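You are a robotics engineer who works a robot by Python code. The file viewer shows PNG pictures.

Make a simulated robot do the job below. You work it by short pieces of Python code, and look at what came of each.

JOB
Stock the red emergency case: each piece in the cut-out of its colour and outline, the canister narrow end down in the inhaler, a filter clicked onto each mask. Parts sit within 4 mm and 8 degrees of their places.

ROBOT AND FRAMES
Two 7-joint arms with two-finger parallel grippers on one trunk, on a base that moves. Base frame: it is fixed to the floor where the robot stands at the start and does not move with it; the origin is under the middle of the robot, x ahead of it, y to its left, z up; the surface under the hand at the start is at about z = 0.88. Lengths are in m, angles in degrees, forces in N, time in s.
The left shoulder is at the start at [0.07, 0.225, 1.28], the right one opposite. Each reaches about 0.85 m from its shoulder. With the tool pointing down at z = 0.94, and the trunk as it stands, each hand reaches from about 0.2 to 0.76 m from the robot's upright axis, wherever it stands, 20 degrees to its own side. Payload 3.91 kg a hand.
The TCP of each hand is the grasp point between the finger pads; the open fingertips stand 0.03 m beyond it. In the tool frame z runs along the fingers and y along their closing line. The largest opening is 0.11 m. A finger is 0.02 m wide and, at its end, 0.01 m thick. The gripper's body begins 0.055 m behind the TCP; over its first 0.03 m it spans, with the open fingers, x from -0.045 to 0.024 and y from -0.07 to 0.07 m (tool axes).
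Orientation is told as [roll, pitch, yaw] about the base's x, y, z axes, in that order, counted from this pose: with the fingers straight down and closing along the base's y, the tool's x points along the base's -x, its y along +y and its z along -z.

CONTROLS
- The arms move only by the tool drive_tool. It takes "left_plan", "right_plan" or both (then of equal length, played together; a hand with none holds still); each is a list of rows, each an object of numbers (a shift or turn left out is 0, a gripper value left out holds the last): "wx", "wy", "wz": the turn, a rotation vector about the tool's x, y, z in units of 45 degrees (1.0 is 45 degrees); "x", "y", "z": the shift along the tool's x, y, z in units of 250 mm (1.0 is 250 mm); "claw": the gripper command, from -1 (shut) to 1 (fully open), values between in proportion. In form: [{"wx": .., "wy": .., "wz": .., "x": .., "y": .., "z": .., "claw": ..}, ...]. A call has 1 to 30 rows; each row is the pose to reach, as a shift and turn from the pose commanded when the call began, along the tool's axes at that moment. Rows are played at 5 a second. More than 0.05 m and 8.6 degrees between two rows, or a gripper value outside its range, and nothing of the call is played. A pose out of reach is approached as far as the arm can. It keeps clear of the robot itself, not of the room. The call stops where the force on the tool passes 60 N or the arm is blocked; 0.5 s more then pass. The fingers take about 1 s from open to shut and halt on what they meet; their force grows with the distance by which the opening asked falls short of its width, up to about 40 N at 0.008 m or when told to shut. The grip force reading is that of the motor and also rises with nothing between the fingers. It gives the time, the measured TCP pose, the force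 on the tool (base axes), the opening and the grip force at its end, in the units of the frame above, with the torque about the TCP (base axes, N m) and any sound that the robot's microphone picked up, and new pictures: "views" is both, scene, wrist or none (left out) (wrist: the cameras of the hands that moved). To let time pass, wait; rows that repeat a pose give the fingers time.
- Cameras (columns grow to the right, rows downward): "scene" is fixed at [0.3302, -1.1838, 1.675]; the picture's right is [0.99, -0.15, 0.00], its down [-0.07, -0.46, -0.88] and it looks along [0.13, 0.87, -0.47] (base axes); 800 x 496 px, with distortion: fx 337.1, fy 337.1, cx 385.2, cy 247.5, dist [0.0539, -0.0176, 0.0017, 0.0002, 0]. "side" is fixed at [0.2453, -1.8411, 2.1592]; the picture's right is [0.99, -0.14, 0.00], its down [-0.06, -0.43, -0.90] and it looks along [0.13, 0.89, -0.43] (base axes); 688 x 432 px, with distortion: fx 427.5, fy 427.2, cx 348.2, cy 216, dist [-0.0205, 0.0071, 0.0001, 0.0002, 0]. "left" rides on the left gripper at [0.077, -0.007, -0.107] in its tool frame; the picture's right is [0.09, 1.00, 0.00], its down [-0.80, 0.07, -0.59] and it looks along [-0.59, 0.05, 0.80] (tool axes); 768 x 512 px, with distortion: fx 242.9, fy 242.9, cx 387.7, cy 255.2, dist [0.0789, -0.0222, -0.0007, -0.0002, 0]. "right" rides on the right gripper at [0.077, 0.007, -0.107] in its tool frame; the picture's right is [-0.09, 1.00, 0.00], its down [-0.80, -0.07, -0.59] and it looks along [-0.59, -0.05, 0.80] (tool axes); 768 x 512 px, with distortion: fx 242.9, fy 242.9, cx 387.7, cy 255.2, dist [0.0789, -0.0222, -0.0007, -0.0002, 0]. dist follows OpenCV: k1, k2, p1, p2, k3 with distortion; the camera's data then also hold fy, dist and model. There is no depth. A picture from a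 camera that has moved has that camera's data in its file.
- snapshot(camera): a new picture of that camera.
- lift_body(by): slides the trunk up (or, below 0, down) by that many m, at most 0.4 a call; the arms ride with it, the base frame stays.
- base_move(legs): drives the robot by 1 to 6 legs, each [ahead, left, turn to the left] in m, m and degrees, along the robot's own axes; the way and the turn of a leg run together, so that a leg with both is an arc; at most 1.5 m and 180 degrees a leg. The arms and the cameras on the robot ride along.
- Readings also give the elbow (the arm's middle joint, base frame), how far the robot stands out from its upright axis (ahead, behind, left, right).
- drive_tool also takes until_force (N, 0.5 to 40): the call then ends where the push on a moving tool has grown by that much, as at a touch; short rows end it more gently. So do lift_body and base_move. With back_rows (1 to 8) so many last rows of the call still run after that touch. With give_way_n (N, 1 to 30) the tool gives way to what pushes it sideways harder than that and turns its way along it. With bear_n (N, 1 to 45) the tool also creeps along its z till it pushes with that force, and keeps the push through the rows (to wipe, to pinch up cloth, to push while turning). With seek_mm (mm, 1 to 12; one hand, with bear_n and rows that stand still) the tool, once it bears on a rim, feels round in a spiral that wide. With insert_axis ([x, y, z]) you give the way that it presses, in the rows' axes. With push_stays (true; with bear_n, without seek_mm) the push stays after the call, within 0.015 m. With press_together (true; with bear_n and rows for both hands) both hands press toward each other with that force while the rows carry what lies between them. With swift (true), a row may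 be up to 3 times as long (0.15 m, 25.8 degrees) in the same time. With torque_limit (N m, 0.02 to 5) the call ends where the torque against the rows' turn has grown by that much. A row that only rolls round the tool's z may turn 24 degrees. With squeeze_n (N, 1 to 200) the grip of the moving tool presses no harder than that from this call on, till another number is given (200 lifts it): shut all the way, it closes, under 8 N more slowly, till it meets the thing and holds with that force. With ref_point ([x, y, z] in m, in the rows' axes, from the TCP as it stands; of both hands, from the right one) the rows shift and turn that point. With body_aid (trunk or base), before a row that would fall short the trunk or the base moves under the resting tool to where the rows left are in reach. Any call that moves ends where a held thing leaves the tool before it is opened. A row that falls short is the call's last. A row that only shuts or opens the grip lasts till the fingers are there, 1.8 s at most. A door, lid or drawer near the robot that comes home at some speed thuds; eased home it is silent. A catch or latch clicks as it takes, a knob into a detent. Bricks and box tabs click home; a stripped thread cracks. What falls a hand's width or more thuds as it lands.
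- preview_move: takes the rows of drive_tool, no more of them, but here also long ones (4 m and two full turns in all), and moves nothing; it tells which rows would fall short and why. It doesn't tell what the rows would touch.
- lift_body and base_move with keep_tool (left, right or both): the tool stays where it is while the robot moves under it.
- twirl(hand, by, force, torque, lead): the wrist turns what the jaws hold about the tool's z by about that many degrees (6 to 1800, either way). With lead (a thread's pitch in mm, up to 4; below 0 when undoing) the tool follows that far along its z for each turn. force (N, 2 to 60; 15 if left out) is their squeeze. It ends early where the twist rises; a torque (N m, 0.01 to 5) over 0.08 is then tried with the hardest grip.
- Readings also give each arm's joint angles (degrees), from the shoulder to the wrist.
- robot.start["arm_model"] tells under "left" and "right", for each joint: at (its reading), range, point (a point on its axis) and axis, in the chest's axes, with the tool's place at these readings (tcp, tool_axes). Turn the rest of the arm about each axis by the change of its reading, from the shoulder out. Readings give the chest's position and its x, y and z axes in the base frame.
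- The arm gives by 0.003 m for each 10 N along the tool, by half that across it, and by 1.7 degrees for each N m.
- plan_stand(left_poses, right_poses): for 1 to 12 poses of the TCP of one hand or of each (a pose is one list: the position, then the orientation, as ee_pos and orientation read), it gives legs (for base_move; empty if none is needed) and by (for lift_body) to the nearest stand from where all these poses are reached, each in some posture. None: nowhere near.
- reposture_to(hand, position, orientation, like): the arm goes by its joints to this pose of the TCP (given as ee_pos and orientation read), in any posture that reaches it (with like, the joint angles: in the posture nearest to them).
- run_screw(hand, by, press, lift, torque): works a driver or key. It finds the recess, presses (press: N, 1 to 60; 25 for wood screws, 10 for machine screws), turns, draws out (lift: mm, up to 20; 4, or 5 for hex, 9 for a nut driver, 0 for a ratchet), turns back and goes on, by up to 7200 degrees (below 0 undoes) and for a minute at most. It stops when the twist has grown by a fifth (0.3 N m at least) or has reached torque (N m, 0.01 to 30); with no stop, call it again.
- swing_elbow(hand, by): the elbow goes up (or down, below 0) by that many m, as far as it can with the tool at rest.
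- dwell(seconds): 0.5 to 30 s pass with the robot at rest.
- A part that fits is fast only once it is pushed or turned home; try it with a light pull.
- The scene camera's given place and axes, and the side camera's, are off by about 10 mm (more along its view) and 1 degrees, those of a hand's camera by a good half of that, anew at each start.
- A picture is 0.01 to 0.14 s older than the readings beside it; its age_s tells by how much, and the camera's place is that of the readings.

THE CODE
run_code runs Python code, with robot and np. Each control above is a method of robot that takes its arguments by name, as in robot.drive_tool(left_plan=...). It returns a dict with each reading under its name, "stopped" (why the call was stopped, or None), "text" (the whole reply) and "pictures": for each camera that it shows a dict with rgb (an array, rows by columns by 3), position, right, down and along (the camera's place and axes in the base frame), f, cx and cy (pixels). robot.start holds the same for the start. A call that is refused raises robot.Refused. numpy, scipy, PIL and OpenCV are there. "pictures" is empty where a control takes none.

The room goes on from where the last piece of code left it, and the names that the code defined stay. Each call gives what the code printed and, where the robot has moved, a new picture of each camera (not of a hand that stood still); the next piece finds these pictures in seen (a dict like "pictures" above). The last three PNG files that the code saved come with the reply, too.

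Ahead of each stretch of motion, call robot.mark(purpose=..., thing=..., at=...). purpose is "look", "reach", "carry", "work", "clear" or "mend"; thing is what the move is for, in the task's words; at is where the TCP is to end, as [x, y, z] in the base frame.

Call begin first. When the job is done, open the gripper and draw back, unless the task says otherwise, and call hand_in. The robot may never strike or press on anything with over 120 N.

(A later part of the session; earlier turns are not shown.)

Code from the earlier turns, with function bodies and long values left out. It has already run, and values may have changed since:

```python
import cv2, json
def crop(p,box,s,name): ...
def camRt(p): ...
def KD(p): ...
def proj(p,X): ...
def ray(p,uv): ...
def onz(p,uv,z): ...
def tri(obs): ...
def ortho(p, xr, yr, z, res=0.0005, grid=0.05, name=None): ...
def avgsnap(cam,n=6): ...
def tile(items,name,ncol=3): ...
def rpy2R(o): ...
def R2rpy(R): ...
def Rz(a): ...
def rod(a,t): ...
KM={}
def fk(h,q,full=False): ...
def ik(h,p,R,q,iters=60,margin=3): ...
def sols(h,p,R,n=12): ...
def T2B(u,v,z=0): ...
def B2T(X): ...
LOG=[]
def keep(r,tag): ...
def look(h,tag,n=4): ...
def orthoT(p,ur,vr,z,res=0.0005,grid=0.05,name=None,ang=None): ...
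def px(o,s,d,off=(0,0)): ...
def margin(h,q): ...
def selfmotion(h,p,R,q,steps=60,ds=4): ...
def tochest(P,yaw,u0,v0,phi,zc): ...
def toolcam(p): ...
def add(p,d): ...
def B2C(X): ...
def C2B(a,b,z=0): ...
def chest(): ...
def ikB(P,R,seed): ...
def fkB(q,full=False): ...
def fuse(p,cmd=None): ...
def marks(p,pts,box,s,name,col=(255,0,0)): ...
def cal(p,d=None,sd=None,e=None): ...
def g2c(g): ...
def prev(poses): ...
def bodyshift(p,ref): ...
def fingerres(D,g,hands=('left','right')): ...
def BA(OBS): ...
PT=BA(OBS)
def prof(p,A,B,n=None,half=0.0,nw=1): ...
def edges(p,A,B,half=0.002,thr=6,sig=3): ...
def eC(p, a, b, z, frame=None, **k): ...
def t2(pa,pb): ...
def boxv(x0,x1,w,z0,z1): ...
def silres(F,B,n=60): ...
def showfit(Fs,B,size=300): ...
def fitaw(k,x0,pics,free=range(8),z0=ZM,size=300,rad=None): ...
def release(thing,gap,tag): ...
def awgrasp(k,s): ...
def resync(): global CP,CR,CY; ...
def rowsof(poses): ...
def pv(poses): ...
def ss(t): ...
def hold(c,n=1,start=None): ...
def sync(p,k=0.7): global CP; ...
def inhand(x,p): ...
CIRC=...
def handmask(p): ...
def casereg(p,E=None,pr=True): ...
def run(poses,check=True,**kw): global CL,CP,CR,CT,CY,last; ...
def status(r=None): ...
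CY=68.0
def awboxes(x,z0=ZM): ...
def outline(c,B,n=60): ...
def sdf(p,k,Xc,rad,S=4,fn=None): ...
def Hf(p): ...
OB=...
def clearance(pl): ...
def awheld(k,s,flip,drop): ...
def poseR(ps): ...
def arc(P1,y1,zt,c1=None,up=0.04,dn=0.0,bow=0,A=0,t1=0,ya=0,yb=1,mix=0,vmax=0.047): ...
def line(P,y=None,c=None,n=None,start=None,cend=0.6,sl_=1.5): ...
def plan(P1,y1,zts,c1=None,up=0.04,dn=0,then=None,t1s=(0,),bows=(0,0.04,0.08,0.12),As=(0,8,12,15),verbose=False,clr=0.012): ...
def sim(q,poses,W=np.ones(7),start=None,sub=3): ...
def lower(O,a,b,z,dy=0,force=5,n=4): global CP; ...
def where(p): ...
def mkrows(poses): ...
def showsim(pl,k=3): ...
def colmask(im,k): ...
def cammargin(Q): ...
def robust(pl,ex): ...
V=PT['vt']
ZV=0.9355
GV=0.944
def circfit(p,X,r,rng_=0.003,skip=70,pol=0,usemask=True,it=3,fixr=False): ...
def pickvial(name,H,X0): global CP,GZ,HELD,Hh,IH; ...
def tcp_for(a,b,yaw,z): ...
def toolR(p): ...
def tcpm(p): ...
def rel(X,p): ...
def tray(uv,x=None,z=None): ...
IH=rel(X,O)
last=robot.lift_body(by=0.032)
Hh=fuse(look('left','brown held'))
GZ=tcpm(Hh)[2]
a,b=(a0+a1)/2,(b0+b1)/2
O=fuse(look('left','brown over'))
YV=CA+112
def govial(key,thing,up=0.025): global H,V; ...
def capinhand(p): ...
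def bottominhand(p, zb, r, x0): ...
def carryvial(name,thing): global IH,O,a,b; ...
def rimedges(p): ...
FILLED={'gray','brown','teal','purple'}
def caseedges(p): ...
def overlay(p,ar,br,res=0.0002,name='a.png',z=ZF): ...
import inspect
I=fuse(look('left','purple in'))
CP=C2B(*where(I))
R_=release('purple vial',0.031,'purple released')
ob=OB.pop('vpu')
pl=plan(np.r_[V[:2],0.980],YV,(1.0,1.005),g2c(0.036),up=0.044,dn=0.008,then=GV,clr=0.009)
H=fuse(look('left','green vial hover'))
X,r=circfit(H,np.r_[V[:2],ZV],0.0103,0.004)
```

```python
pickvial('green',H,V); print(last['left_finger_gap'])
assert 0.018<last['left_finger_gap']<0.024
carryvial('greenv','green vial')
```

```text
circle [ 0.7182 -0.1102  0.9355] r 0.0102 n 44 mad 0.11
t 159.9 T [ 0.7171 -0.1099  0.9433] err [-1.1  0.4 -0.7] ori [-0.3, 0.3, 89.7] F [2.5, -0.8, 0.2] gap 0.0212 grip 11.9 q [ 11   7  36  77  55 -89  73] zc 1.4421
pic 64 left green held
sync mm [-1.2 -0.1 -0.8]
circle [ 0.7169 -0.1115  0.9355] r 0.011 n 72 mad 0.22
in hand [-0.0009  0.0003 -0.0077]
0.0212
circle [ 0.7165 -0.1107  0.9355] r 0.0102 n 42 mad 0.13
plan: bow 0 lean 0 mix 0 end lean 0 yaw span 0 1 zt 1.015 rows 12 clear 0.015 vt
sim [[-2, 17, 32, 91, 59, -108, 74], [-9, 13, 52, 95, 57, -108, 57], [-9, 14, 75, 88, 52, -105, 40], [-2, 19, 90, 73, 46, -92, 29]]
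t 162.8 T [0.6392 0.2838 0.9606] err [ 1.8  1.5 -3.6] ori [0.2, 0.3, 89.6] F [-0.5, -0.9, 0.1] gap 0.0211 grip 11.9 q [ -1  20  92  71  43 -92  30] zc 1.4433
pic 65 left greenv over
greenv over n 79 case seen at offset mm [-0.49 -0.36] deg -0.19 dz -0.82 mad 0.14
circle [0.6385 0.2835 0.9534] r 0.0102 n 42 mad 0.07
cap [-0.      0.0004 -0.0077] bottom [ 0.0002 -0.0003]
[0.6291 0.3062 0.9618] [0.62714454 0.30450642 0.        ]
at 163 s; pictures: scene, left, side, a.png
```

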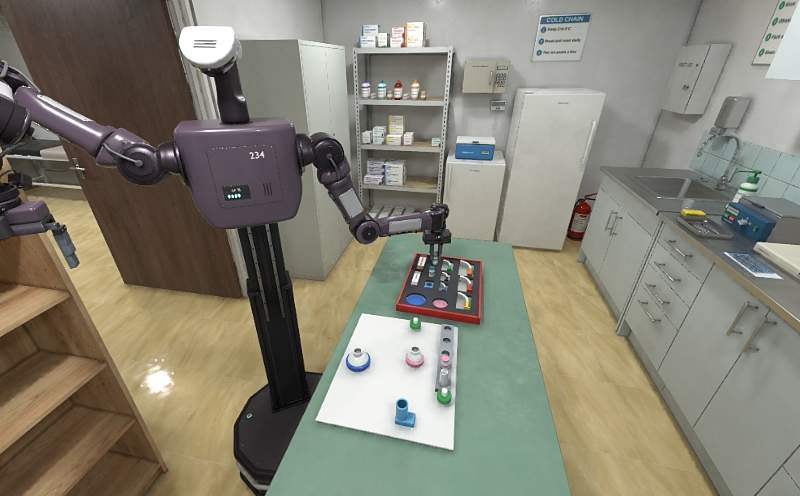

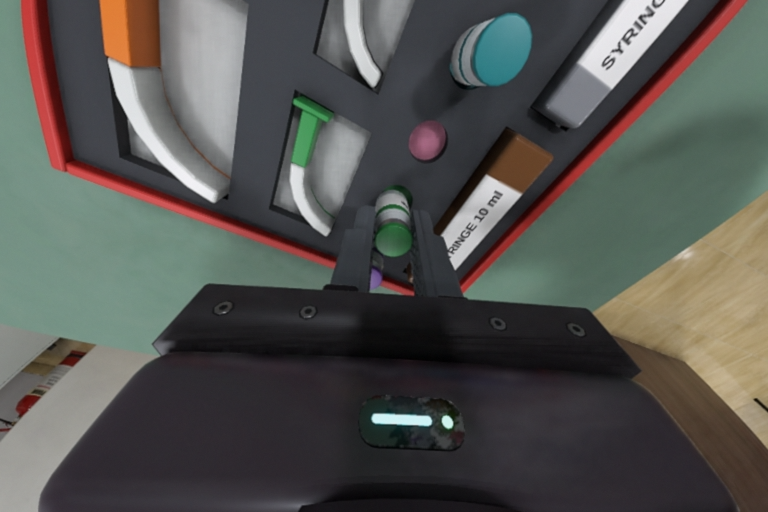

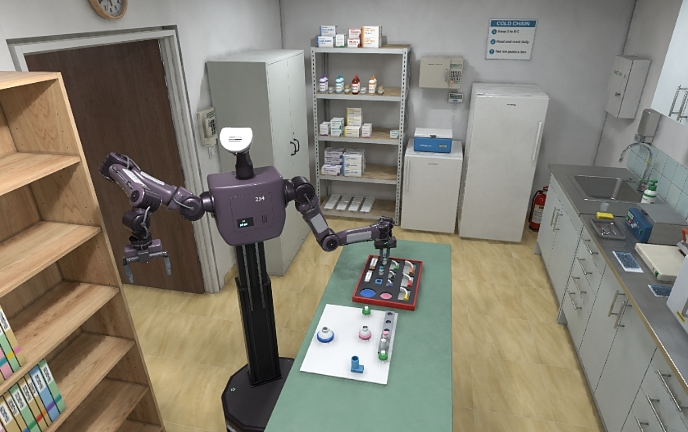

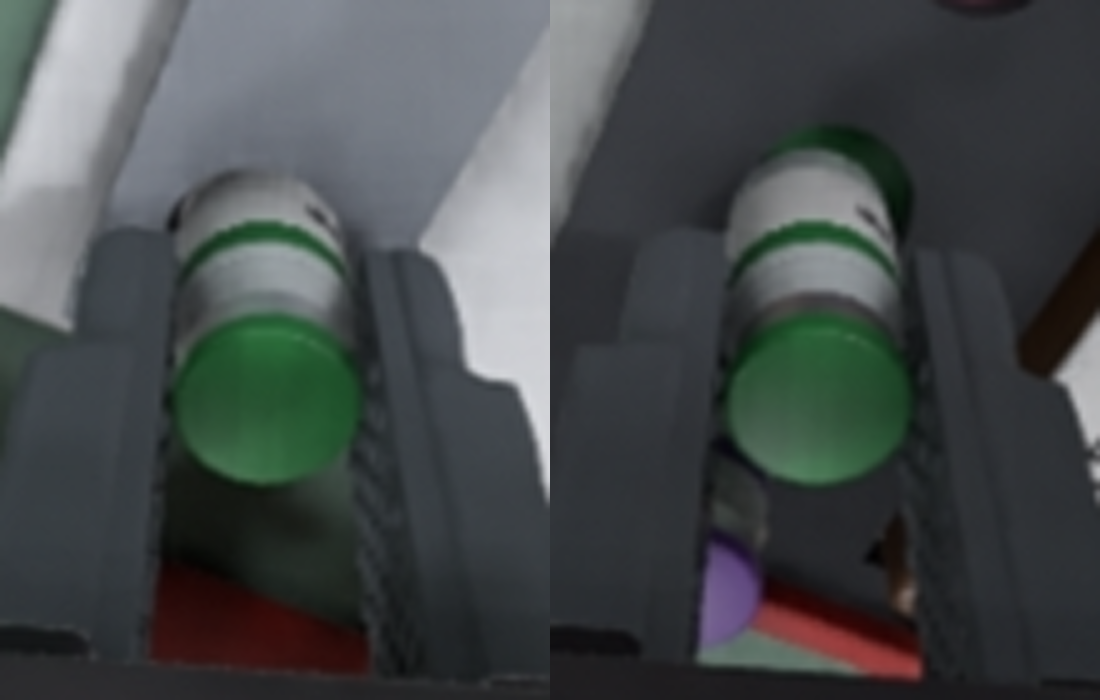

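```python
def lower(O,a,b,z,dy=0,force=5,n=4,sl=2.2):
    global CP
    o,v,_,_=casereg(O,pr=False); m=B2C(tcpm(O))-[*o,v[3]]
    CP=C2B(*m); print('shift mm',((np.array([a,b])-m[:2])*1000).round(1),'z meas',m[2].round(4))
    return run(line(C2B(a,b,z),CY+dy,n=n,sl_=sl),until_force=force)
IH[1]=0.0001; T_=B2C(tcp_for(a,b,CY,0)); print(T_)
print(lower(O,T_[0],T_[1]-0.0003,GZ+0.002,n=5,force=4,sl=4.5))
I=fuse(look('left','green in')); print(where(I), GZ+0.0057)
tile([(I,(300,120,490,320),4)],'a.png',1)
```

```text
[0.62686397 0.30439306 0.        ]
shift mm [-2.2 -2.1] z meas 0.9618
t 164.3 T [0.6352 0.2816 0.9504] err [-1.9 -0.4  0. ] ori [0.2, 0.2, 89.6] F [-0.4, 0.1, -0.6] gap 0.0211 grip 12.0 q [  0  19  93  71  43 -89  30] zc 1.4433
    ["stopped in row 5 (left hand): the force on the tool changed by as much as was asked; the commanded pose now lies on the row's line, as far along as the tool got"]
stopped in row 5 (left hand): the force on the tool changed by as much as was asked; the commanded pose now lies on the row's line, as far along as the tool got
pic 66 left green in
[0.6255 0.3028 0.9495] 0.9488652728485669
at 164 s; pictures: scene, left, side, a.png
```

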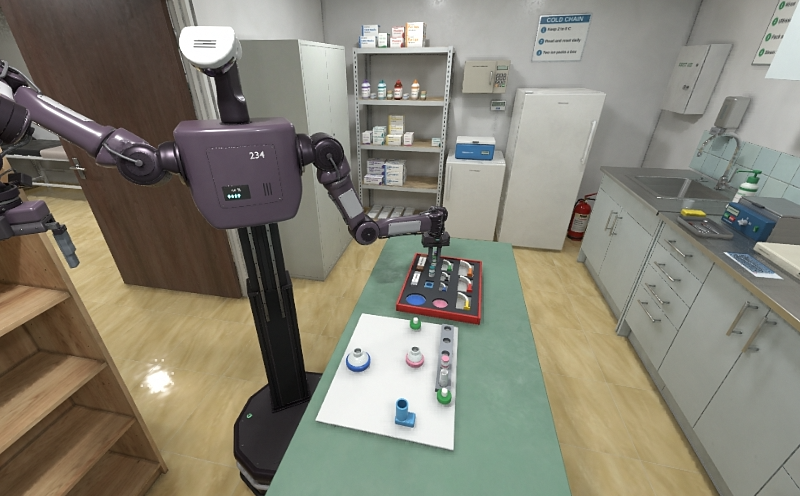

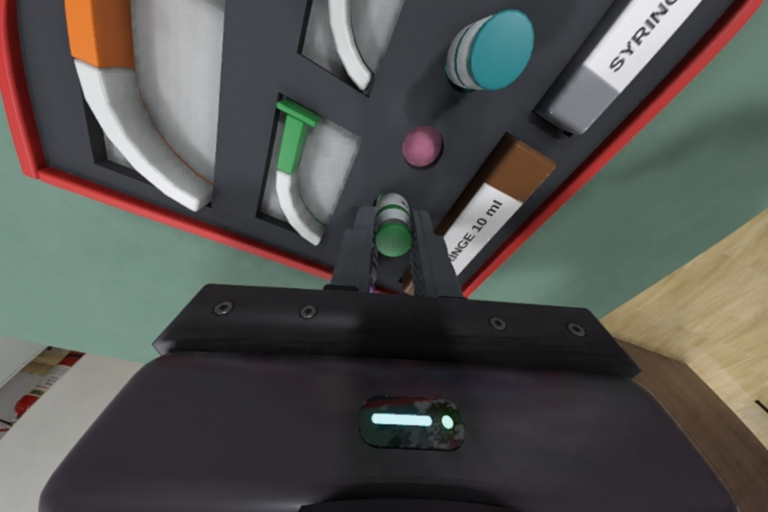

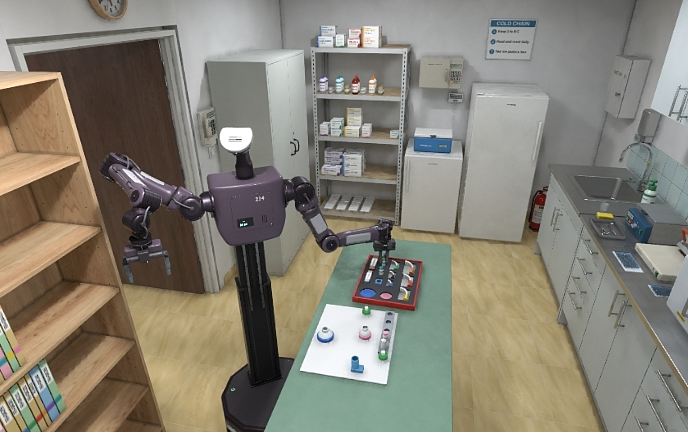

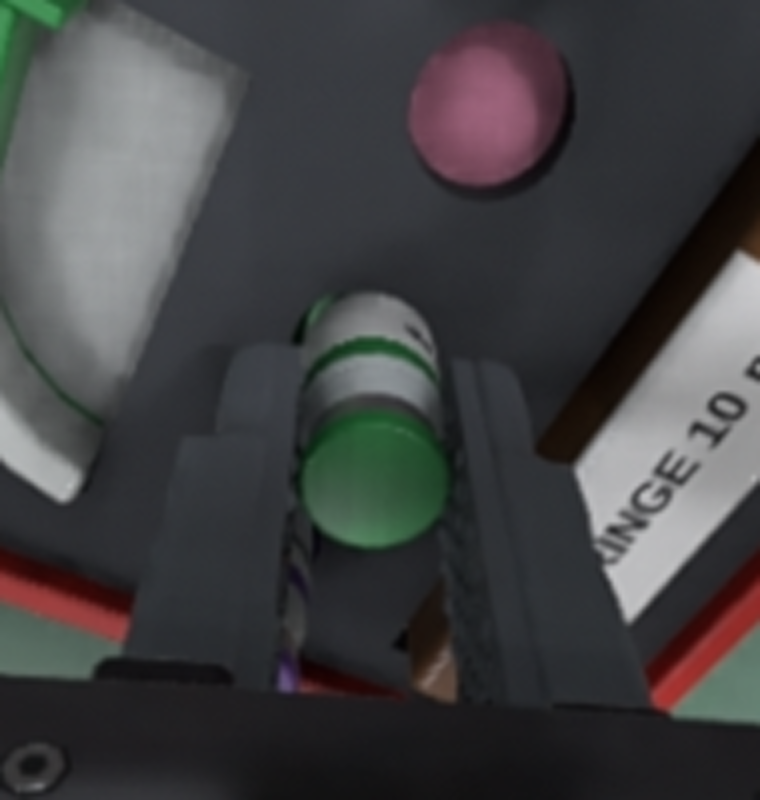

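```python
CP=C2B(*where(I)); R_=release('green vial',0.031,'green released'); HELD=np.zeros((0,3)); FILLED.add('greenv')
V=PT['vpk']+T2B(0.0015,0,0); OB.pop('vpk')
pl=plan(np.r_[V[:2],0.980],YV,(1.0,1.005),g2c(0.036),up=0.044,dn=0.008,then=GV,clr=0.009); showsim(pl)
robot.mark(purpose='reach',thing='pink vial',at=[*V[:2].tolist(),GV])
run(pl); OB['vgr']=(C2B(*CIRC['greenv'][:2])[:2],0.011,0.942); H=fuse(look('left','pink vial hover'))
X,r=circfit(H,np.r_[V[:2],ZV],0.0103,0.004); print(X-np.r_[V[:2],ZV],r)
tile([(R_,(300,100,490,300),3),(H,(300,100,490,300),3)],'a.png',2)
```

```text
t 165.2 T [0.6354 0.2812 0.9501] err [-0.2  0.4  0.6] ori [0.3, 0.1, 89.6] F [-0.3, -0.3, -0.3] gap 0.0308 grip 0.0 q [  0  19  93  71  43 -89  30] zc 1.4426
pic 67 left green released
plan: bow 0 lean 0 mix 0 end lean 0 yaw span 0 1 zt 1.0 rows 15 clear 0.02 vpu
sim [[-7, 13, 76, 88, 51, -102, 39], [-9, 10, 53, 96, 57, -105, 56], [-4, 13, 32, 94, 60, -105, 73], [11, 15, 16, 82, 61, -103, 87], [26, 8, 14, 63, 57, -91, 92]]
t 168.7 T [ 0.716  -0.2762  0.9821] err [-4.2  1.9  2.1] ori [0.1, 0.1, 89.7] F [-0.5, -0.3, -1.6] gap 0.0361 grip 0.0 q [ 24   9  13  67  56 -93  93] zc 1.4419
pic 68 left pink vial hover
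circle [ 0.7181 -0.2774  0.9355] r 0.01 n 43 mad 0.07
[-0.00180386  0.00139331  0.        ] 0.009971693362820017
at 169 s; pictures: scene, left, side, a.png
```

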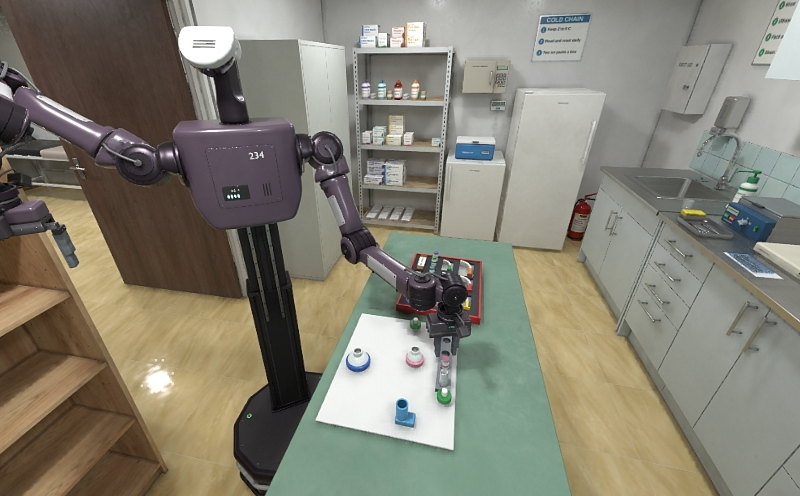

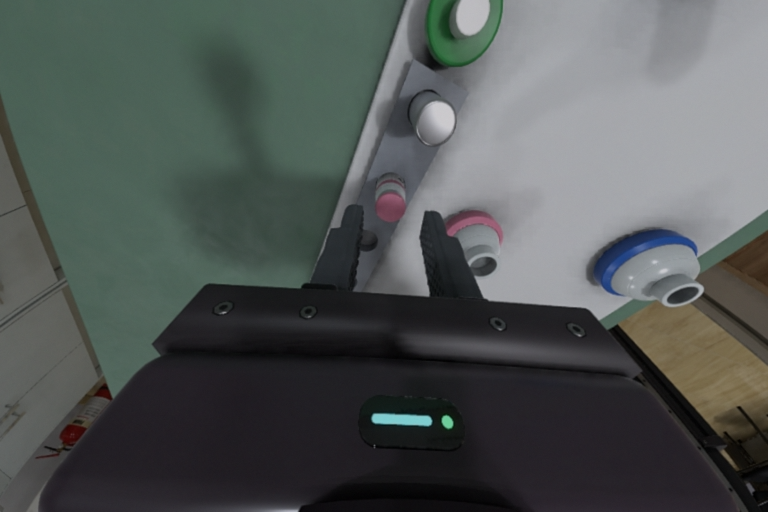

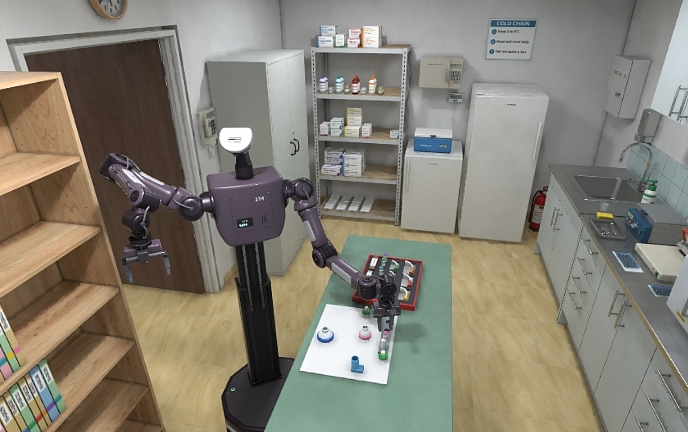

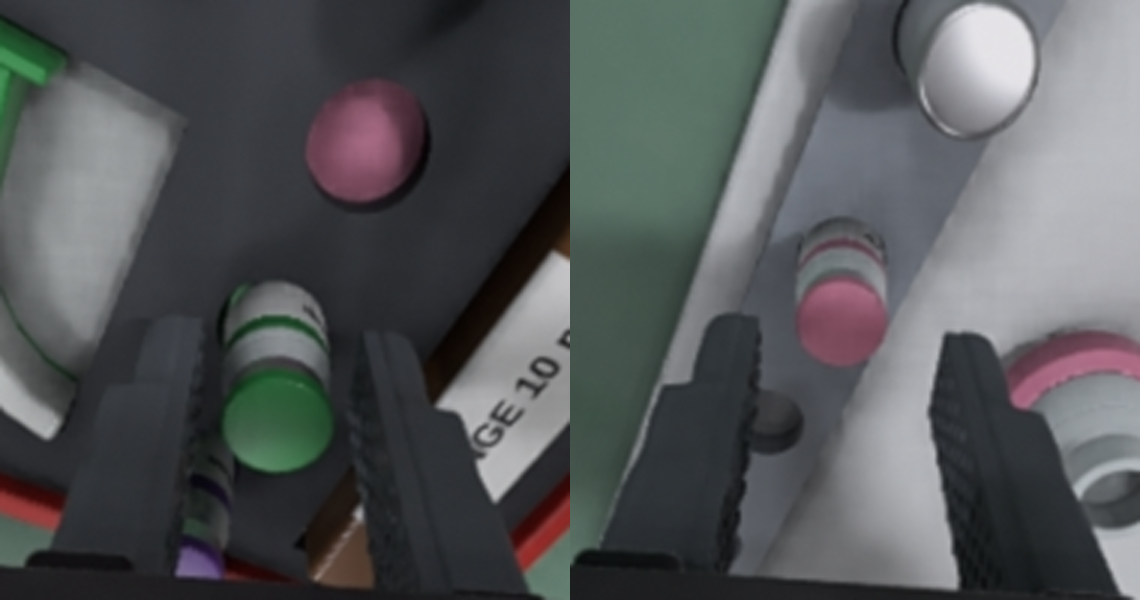

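```python
src=inspect.getsource(carryvial).replace('GZ+0.021','GZ+0.023'); exec(src)
HPV=H
pickvial('pink',H,V); print(last['left_finger_gap'])
assert 0.018<last['left_finger_gap']<0.024
HPV2=Hh
carryvial('pinkv','pink vial')
```

```text
circle [ 0.7181 -0.2774  0.9355] r 0.01 n 43 mad 0.07
t 171.8 T [ 0.7177 -0.277   0.9436] err [-0.4  0.4 -0.4] ori [-0.1, 0.0, 89.8] F [0.3, -0.4, -0.8] gap 0.0209 grip 12.0 q [ 26   5  21  60  52 -83  92] zc 1.4423
pic 69 left pink held
sync mm [ 0.5 -0.5 -1.2]
circle [ 0.7181 -0.2781  0.9355] r 0.0104 n 71 mad 0.25
in hand [ 0.      0.0001 -0.0073]
0.0209
circle [ 0.7179 -0.278   0.9355] r 0.0102 n 41 mad 0.13
plan: bow 0 lean 12 mix 0.5 end lean 0 yaw span 0 1 zt 1.025 rows 15 clear 0.01 vt
sim [[16, 18, 8, 80, 62, -107, 92], [-3, 19, 23, 95, 64, -111, 80], [-14, 15, 43, 100, 64, -111, 62], [-16, 11, 61, 98, 62, -103, 45], [-2, 14, 83, 79, 54, -95, 28]]
t 176.3 T [0.6365 0.2401 0.9693] err [0.8 1.  3.5] ori [0.2, 0.0, 89.9] F [0.2, 1.2, 0.2] gap 0.0209 grip 11.4 q [ -3  14  84  80  48 -95  33] zc 1.4418
pic 70 left pinkv over
pinkv over n 99 case seen at offset mm [-0.46 -0.02] deg -0.08 dz -0.0 mad 0.12
circle [0.6361 0.2397 0.962 ] r 0.0102 n 42 mad 0.06
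cap [ 0.0003  0.0003 -0.0073] bottom [ 0.0008 -0.0001]
[0.6282 0.2616 0.9693] [0.62699476 0.26099803 0.        ]
at 176 s; pictures: scene, left, side, a.png
```

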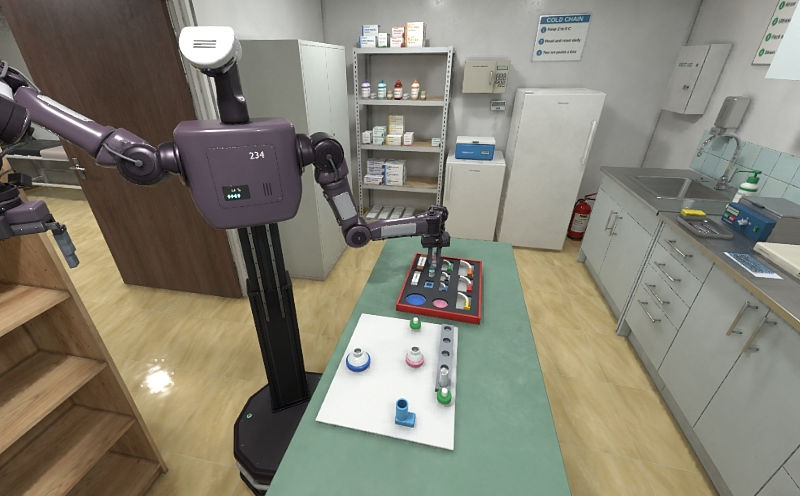

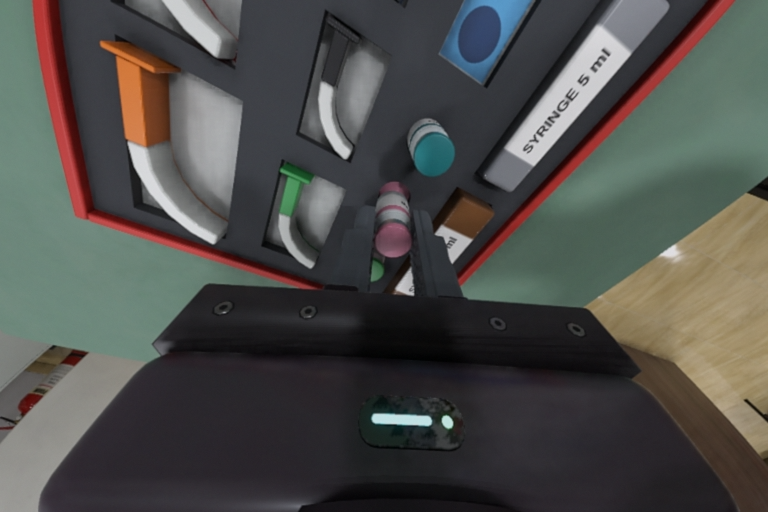

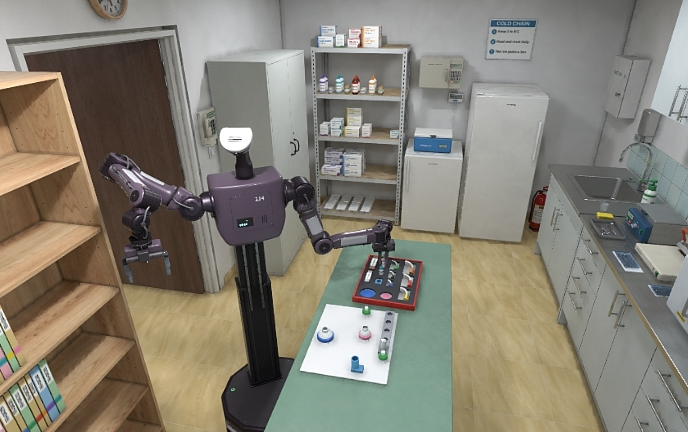

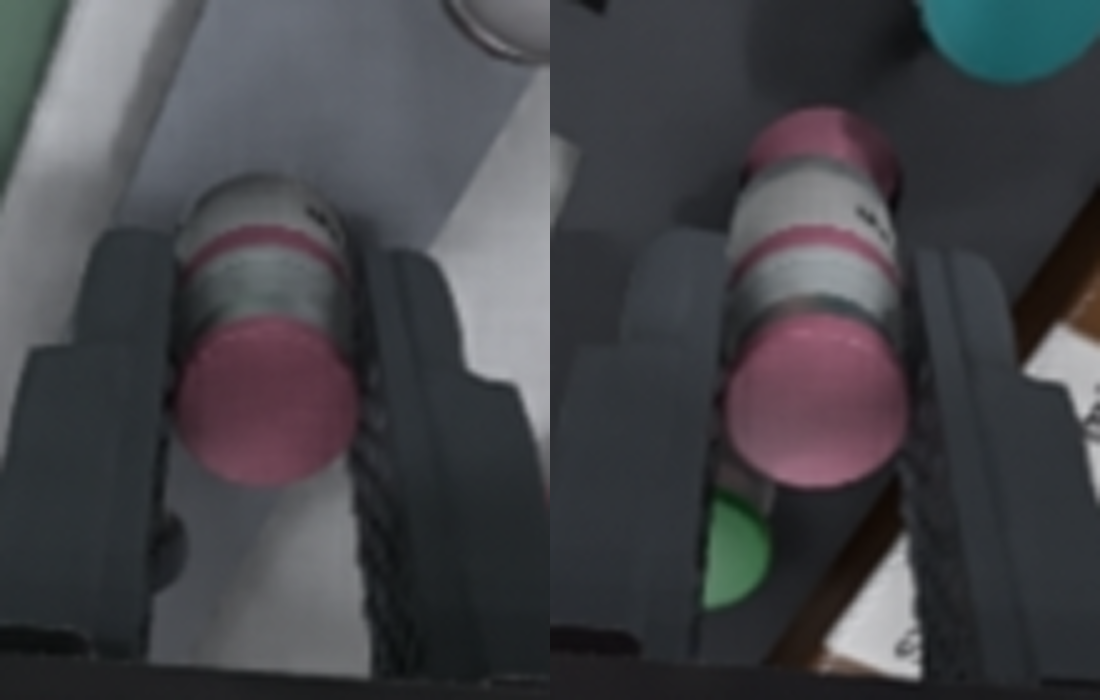

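```python
IH[:2]=[0.0005,0.0001]; T_=B2C(tcp_for(a,b,CY,0)); print(T_)
print(lower(O,T_[0]+0.0006,T_[1]+0.0002,GZ+0.002,n=5,force=4))
I=fuse(look('left','pink in')); print(where(I), GZ+0.0057)
tile([(I,(300,120,490,320),4)],'a.png',1)
```

```text
[0.62688712 0.26077783 0.        ]
shift mm [-0.7 -0.6] z meas 0.9693
t 177.9 T [0.635  0.2417 0.9483] err [-1.2  2.8  0. ] ori [0.2, 0.0, 89.9] F [-0.3, 0.1, 2.0] gap 0.0209 grip 11.5 q [  0  14  86  77  46 -91  32] zc 1.4418
    ["stopped in row 5 (left hand): the force on the tool changed by as much as was asked; the commanded pose now lies on the row's line, as far along as the tool got"]
stopped in row 5 (left hand): the force on the tool changed by as much as was asked; the commanded pose now lies on the row's line, as far along as the tool got
pic 71 left pink in
[0.6267 0.2617 0.9488] 0.9485155549999248
at 178 s; pictures: scene, left, side, a.png
```

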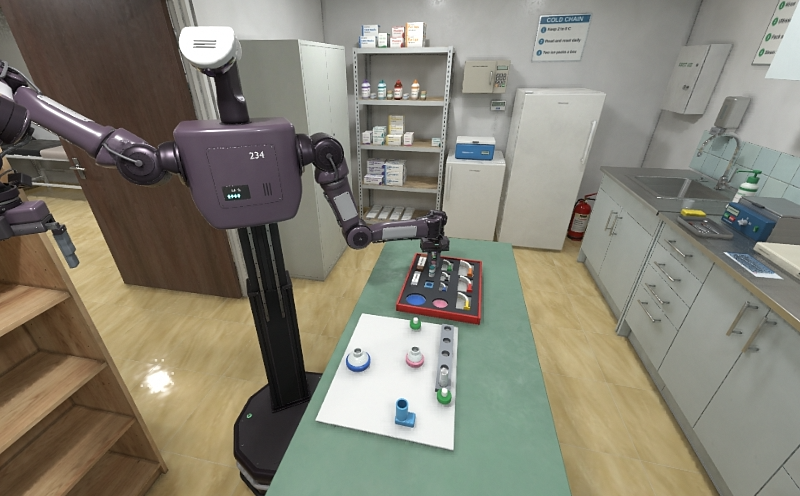

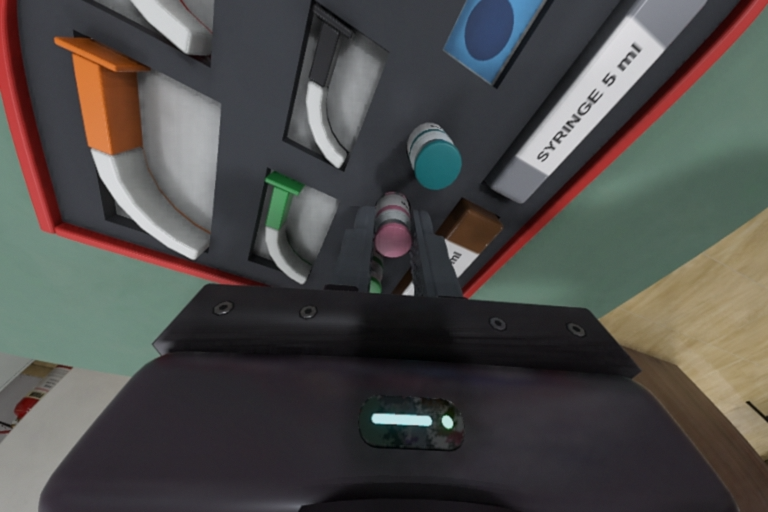

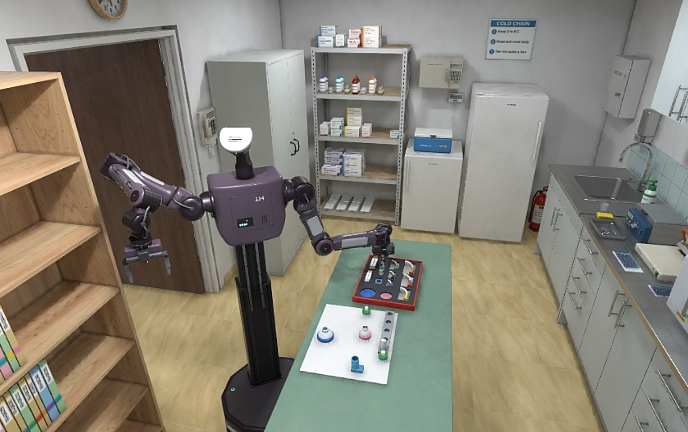

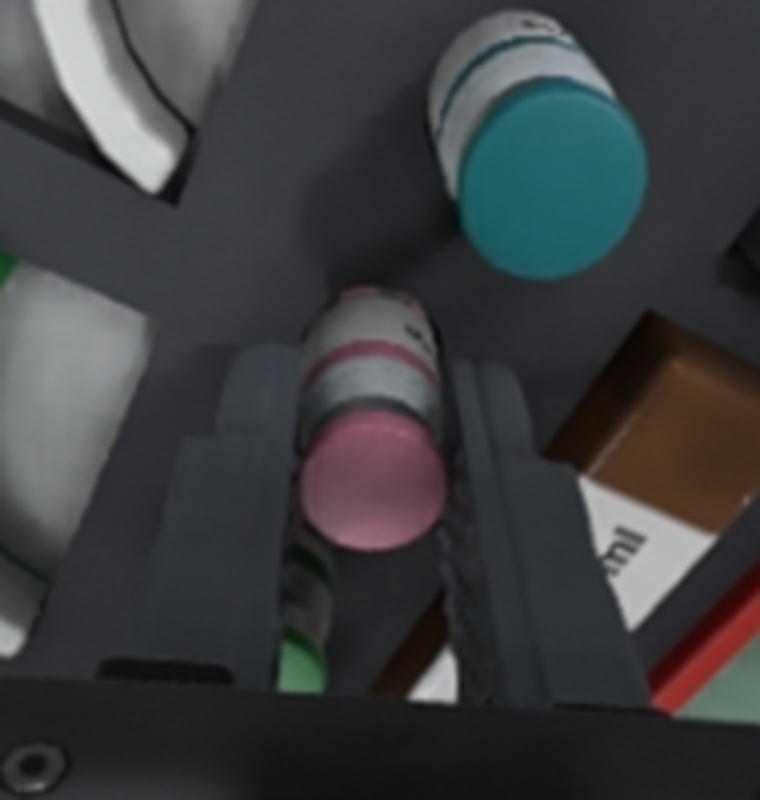

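```python
CP=C2B(*where(I)); R_=release('pink vial',0.031,'pink released'); HELD=np.zeros((0,3)); FILLED.add('pinkv')
print(KM['left']['lim'])
print([(i,l[0] if isinstance(l,tuple) else l.get('tag')) for i,l in enumerate(LOG)][-80:] if isinstance(LOG,list) else type(LOG))
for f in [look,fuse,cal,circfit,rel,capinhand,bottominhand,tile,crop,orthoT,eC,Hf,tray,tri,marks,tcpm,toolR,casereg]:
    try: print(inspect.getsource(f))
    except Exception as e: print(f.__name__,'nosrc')
tile([(HPV,(420,190,530,300),5),(HPV,(580,210,720,320),5)],'a.png',2)
```

```text
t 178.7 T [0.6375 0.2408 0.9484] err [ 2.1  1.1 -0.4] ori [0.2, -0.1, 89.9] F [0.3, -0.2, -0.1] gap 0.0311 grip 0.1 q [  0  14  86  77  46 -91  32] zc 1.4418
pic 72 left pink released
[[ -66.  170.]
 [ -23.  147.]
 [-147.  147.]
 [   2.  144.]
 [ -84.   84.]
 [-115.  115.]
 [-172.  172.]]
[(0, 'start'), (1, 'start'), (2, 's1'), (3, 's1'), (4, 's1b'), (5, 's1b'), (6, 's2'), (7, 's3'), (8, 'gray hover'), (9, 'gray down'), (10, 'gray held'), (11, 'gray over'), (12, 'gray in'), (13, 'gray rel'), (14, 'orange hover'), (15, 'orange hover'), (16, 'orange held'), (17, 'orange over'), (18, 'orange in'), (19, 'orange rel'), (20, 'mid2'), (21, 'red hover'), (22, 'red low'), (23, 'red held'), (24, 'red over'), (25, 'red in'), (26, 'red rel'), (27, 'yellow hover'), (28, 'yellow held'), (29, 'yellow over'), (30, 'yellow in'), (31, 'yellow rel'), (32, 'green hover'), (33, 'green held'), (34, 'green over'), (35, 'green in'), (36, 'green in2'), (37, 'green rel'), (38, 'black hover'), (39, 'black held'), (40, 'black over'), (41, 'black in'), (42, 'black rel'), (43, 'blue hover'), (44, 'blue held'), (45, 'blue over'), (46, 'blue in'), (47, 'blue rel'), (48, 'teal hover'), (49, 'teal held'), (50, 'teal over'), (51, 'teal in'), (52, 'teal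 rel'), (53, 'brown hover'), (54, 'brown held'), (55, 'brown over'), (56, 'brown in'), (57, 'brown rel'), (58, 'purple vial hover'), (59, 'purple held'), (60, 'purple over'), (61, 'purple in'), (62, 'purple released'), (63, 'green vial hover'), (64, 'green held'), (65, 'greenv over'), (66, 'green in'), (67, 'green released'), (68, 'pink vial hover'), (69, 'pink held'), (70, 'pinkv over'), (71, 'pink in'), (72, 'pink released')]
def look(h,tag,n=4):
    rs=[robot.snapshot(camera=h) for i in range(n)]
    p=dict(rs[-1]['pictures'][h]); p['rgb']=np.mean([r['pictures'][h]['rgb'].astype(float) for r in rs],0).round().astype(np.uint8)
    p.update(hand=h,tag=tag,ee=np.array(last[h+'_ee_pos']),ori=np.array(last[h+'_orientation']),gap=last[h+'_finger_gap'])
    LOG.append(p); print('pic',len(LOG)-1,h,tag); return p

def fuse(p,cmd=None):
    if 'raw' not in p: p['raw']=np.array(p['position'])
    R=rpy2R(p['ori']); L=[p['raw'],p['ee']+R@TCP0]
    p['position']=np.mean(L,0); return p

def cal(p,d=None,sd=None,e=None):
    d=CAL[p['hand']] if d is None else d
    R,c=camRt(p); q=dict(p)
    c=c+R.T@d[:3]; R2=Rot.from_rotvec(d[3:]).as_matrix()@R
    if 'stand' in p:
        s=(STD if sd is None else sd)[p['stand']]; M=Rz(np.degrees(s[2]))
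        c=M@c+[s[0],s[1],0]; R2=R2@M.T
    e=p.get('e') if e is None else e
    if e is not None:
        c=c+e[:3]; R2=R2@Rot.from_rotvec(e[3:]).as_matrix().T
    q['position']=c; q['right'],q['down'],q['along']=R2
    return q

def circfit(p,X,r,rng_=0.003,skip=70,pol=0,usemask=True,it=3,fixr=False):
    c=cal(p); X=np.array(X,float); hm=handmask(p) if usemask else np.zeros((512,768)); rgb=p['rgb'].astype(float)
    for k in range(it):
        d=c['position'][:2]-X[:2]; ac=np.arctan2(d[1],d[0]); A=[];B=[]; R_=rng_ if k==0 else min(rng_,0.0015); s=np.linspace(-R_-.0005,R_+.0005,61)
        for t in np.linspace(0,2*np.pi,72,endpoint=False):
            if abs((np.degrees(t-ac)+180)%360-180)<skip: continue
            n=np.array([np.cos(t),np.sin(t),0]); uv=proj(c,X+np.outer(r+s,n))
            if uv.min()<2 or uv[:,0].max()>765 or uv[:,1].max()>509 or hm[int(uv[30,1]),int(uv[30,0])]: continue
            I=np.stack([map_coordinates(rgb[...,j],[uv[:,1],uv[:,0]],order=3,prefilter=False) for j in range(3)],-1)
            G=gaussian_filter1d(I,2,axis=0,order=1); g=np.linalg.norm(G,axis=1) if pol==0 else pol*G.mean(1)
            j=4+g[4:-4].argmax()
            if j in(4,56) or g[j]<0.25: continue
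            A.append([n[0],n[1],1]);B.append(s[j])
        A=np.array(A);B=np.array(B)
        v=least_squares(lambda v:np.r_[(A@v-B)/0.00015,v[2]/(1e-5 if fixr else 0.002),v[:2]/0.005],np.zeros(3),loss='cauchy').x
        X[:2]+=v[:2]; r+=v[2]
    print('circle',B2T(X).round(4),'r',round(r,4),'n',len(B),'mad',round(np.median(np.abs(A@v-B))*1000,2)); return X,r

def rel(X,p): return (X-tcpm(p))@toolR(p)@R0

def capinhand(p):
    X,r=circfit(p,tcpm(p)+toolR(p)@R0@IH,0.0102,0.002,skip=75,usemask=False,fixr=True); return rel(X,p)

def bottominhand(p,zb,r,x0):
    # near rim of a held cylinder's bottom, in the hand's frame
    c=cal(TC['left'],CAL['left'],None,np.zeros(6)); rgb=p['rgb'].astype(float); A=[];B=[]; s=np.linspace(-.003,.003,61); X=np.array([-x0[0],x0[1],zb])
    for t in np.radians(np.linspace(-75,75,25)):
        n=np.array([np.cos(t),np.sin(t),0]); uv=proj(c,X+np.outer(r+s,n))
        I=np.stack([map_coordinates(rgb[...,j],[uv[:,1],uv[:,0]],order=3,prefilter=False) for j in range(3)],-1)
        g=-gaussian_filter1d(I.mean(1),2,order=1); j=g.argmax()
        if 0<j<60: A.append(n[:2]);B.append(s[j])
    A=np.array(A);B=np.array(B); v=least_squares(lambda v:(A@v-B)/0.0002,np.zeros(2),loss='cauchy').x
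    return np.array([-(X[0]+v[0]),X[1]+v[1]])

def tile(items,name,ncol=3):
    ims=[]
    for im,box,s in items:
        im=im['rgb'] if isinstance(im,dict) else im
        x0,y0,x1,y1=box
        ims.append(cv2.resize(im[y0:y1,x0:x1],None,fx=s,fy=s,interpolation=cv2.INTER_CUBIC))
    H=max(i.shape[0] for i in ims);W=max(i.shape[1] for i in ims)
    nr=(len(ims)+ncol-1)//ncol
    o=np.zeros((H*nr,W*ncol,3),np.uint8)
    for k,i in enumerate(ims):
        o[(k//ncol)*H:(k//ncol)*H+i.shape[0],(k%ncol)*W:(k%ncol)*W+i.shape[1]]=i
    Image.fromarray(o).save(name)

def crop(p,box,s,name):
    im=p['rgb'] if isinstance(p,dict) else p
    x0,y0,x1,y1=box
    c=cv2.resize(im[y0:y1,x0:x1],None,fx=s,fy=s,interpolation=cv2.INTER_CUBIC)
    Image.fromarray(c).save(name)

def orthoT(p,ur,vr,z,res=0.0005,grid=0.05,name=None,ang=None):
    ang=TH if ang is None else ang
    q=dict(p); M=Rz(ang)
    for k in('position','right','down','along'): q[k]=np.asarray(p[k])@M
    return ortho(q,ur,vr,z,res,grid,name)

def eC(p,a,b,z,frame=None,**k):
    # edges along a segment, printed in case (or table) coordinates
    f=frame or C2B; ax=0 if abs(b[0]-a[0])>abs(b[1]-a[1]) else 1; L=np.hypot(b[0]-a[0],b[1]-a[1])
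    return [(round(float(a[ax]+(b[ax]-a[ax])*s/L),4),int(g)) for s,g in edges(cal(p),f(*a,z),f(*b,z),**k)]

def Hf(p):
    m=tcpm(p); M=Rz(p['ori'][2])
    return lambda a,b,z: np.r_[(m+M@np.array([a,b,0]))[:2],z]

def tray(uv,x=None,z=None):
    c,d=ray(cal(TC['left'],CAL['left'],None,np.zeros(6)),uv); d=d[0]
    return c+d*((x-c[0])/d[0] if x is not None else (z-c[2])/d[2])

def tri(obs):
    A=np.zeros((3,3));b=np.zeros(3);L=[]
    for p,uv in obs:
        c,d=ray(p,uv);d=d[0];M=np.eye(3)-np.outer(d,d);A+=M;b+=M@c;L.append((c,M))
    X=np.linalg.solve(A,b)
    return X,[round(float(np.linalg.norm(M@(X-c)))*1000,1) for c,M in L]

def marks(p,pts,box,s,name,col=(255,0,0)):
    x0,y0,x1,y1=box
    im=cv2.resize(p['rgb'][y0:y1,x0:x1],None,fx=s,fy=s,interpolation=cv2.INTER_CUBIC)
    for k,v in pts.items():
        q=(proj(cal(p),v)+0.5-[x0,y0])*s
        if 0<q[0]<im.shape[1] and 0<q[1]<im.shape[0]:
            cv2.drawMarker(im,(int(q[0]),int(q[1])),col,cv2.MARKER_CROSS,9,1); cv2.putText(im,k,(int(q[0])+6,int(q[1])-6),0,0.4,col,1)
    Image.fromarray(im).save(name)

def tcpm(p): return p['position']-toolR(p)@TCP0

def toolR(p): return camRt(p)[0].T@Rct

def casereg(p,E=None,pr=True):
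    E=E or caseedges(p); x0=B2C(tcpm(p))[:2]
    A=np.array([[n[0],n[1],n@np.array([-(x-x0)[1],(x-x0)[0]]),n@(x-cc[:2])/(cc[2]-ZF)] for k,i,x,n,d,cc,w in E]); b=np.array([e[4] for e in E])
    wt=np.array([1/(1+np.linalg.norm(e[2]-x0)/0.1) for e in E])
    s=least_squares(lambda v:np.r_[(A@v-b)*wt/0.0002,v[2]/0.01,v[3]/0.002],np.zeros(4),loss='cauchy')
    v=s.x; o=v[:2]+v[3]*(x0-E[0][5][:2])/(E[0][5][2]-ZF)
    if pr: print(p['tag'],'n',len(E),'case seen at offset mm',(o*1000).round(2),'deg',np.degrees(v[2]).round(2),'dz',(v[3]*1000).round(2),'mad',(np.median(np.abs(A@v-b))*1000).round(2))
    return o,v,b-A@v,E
at 179 s; pictures: scene, left, side, a.png
```

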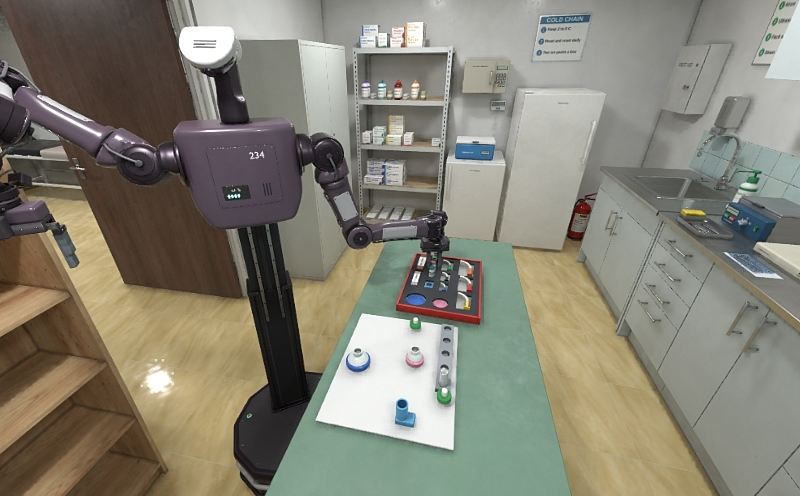

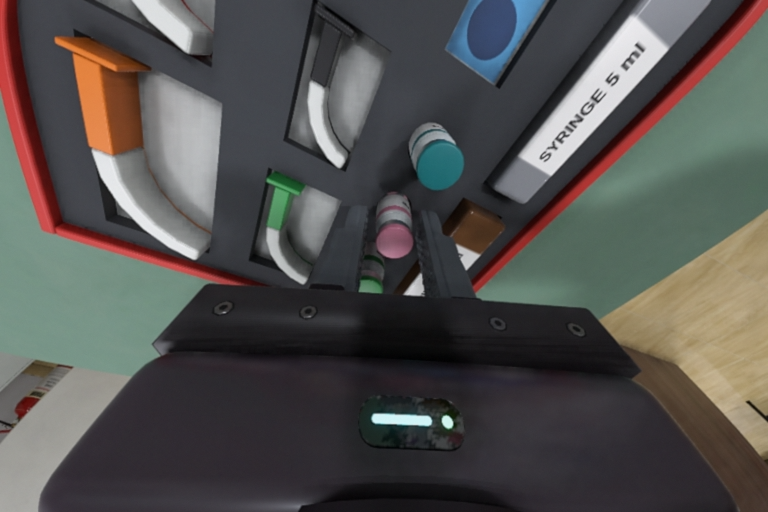

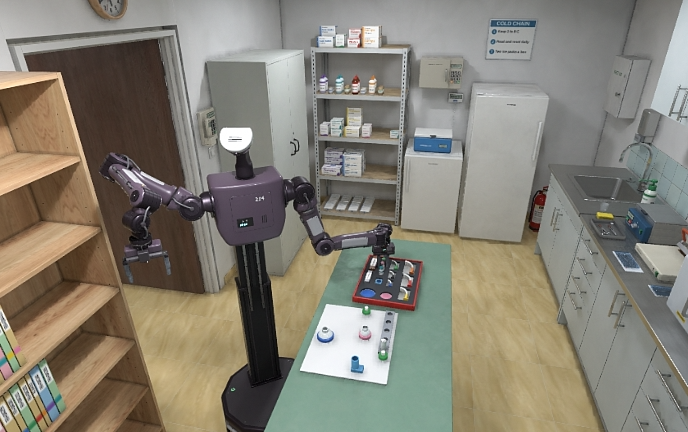

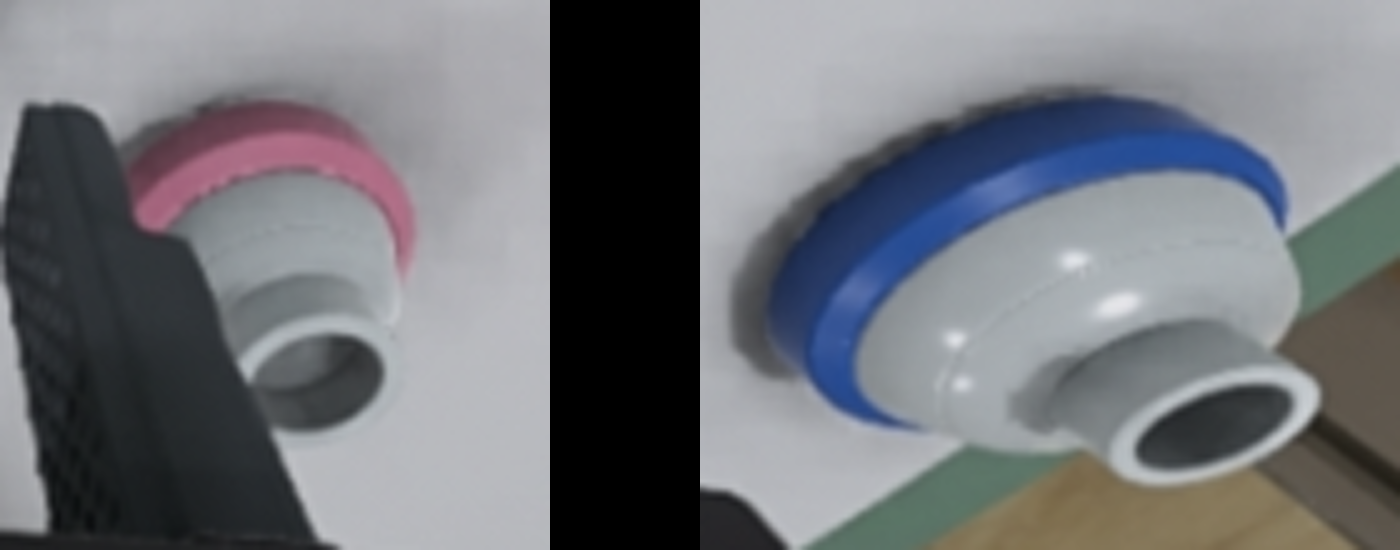

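```python
def virt(p,X,half=0.045,n=500,up=None):
    # undistorted close-up: virtual pinhole camera at the same place looking at X
    c=cal(p); X=np.array(X,float); d=X-c['position']; D=np.linalg.norm(d); d/=D
    r=np.cross(d,[0,0,1.]); r/=np.linalg.norm(r); dn=np.cross(d,r)
    g=np.linspace(-half,half,n); U,V_=np.meshgrid(g,g)
    P=X+U[...,None]*r+V_[...,None]*dn; uv=proj(c,P.reshape(-1,3)).reshape(n,n,2).astype(np.float32)
    im=cv2.remap(p['rgb'],uv[...,0],uv[...,1],cv2.INTER_CUBIC)
    def f(Q):
        Q=np.atleast_2d(Q)-c['position']; k=D/(Q@d)
        return np.c_[(Q@r)*k+half,(Q@dn)*k+half]/(2*half)*(n-1)
    return im,f,np.degrees(np.arcsin(-d[2])),D
def rings(p,X,RZ,zc=0.91,half=0.045,n=500,gain=1.0):
    im,f,el,D=virt(p,np.r_[X[:2],zc],half,n); im=np.clip(im*gain,0,255).astype(np.uint8)
    t=np.linspace(0,2*np.pi,48,endpoint=False)
    for r,z in RZ:
        for q in f(np.c_[X[0]+r*np.cos(t),X[1]+r*np.sin(t),z+0*t]): cv2.circle(im,(int(q[0]*16),int(q[1]*16)),12,(255,0,0),-1,cv2.LINE_AA,4)
    cv2.putText(im,'%s el %.0f D %.2f'%(p['tag'],el,D),(5,15),0,0.5,(255,255,0),1); return im
def sheet(ims,name,nc=3):
    tile([(i,(0,0,i.shape[1],i.shape[0]),1) for i in ims],name,nc)
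def views(X,zc=0.91,k=6,first=8):
    o=[]
    for i,p in enumerate(LOG):
        if i<first or p['hand']!='left': continue
        c=cal(p); Q=np.r_[X[:2],zc]
        if (Q-c['position'])@c['along']<0.05: continue
        uv=proj(c,np.array([Q]))[0]
        if 25<uv[0]<740 and 20<uv[1]<490 and not handmask(p)[int(uv[1]),int(uv[0])]:
            d=Q-c['position']; o.append((round(float(np.linalg.norm(d)),3),i,round(float(np.degrees(np.arcsin(-d[2]/np.linalg.norm(d)))))))
    return sorted(o)
for k in('pb','pp','f1','f2','inh','can'): print(k,B2T(PT[k]).round(4),views(PT[k])[:14])
```

```text
pb [ 0.4684 -0.3053  0.9358] [(0.143, 28, 62), (0.144, 9, 58), (0.145, 10, 58), (0.171, 27, 66), (0.172, 44, 44), (0.185, 43, 48), (0.229, 22, 38), (0.232, 16, 32), (0.237, 8, 72), (0.248, 21, 45), (0.256, 15, 37), (0.317, 69, 26), (0.334, 68, 32), (0.335, 58, 32)]
pp [ 0.6303 -0.2631  0.936 ] [(0.176, 44, 43), (0.189, 59, 48), (0.191, 43, 46), (0.201, 69, 43), (0.217, 58, 55), (0.3, 8, 49)]
f1 [ 0.6122 -0.1199  0.925 ] [(0.203, 64, 43), (0.216, 49, 40), (0.233, 63, 50), (0.239, 48, 47)]
f2 [ 0.7228 -0.3779  0.9251] [(0.133, 39, 62), (0.159, 38, 66), (0.161, 23, 51), (0.176, 22, 54), (0.205, 21, 58), (0.235, 28, 32), (0.252, 27, 38)]
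inh [ 0.6251 -0.4549  0.9461] [(0.145, 39, 54), (0.167, 38, 60), (0.21, 33, 35), (0.226, 32, 41), (0.315, 9, 23), (0.316, 10, 23)]
can [ 0.718  -0.3341  0.943 ] [(0.143, 69, 76), (0.162, 38, 63), (0.171, 23, 47), (0.18, 68, 80), (0.184, 22, 50), (0.196, 44, 38), (0.209, 43, 41), (0.212, 21, 55), (0.24, 27, 41), (0.341, 32, 26)]
at 179 s; pictures: none, as the robot has not moved
```

```python
sheet([rings(LOG[i],PT['pb'],[(0.013,0.936),(0.0355,0.885)]) for i in(28,44,22)]+[rings(LOG[i],PT['pp'],[(0.013,0.936),(0.0265,0.885)]) for i in(44,59,43)],'a.png')
sheet([rings(LOG[i],PT['f2'],[],zc=0.905,half=0.035) for i in(39,23,28)]+[rings(LOG[i],PT['f1'],[],zc=0.905,half=0.035) for i in(64,49,63)],'b.png')
sheet([rings(LOG[i],PT['inh'],[],zc=0.915,half=0.05) for i in(39,33,32)]+[rings(LOG[i],PT['can'],[],zc=0.92,half=0.035) for i in(69,23,44)],'c.png')
```

```text
at 179 s; pictures: a.png, b.png, c.png
```

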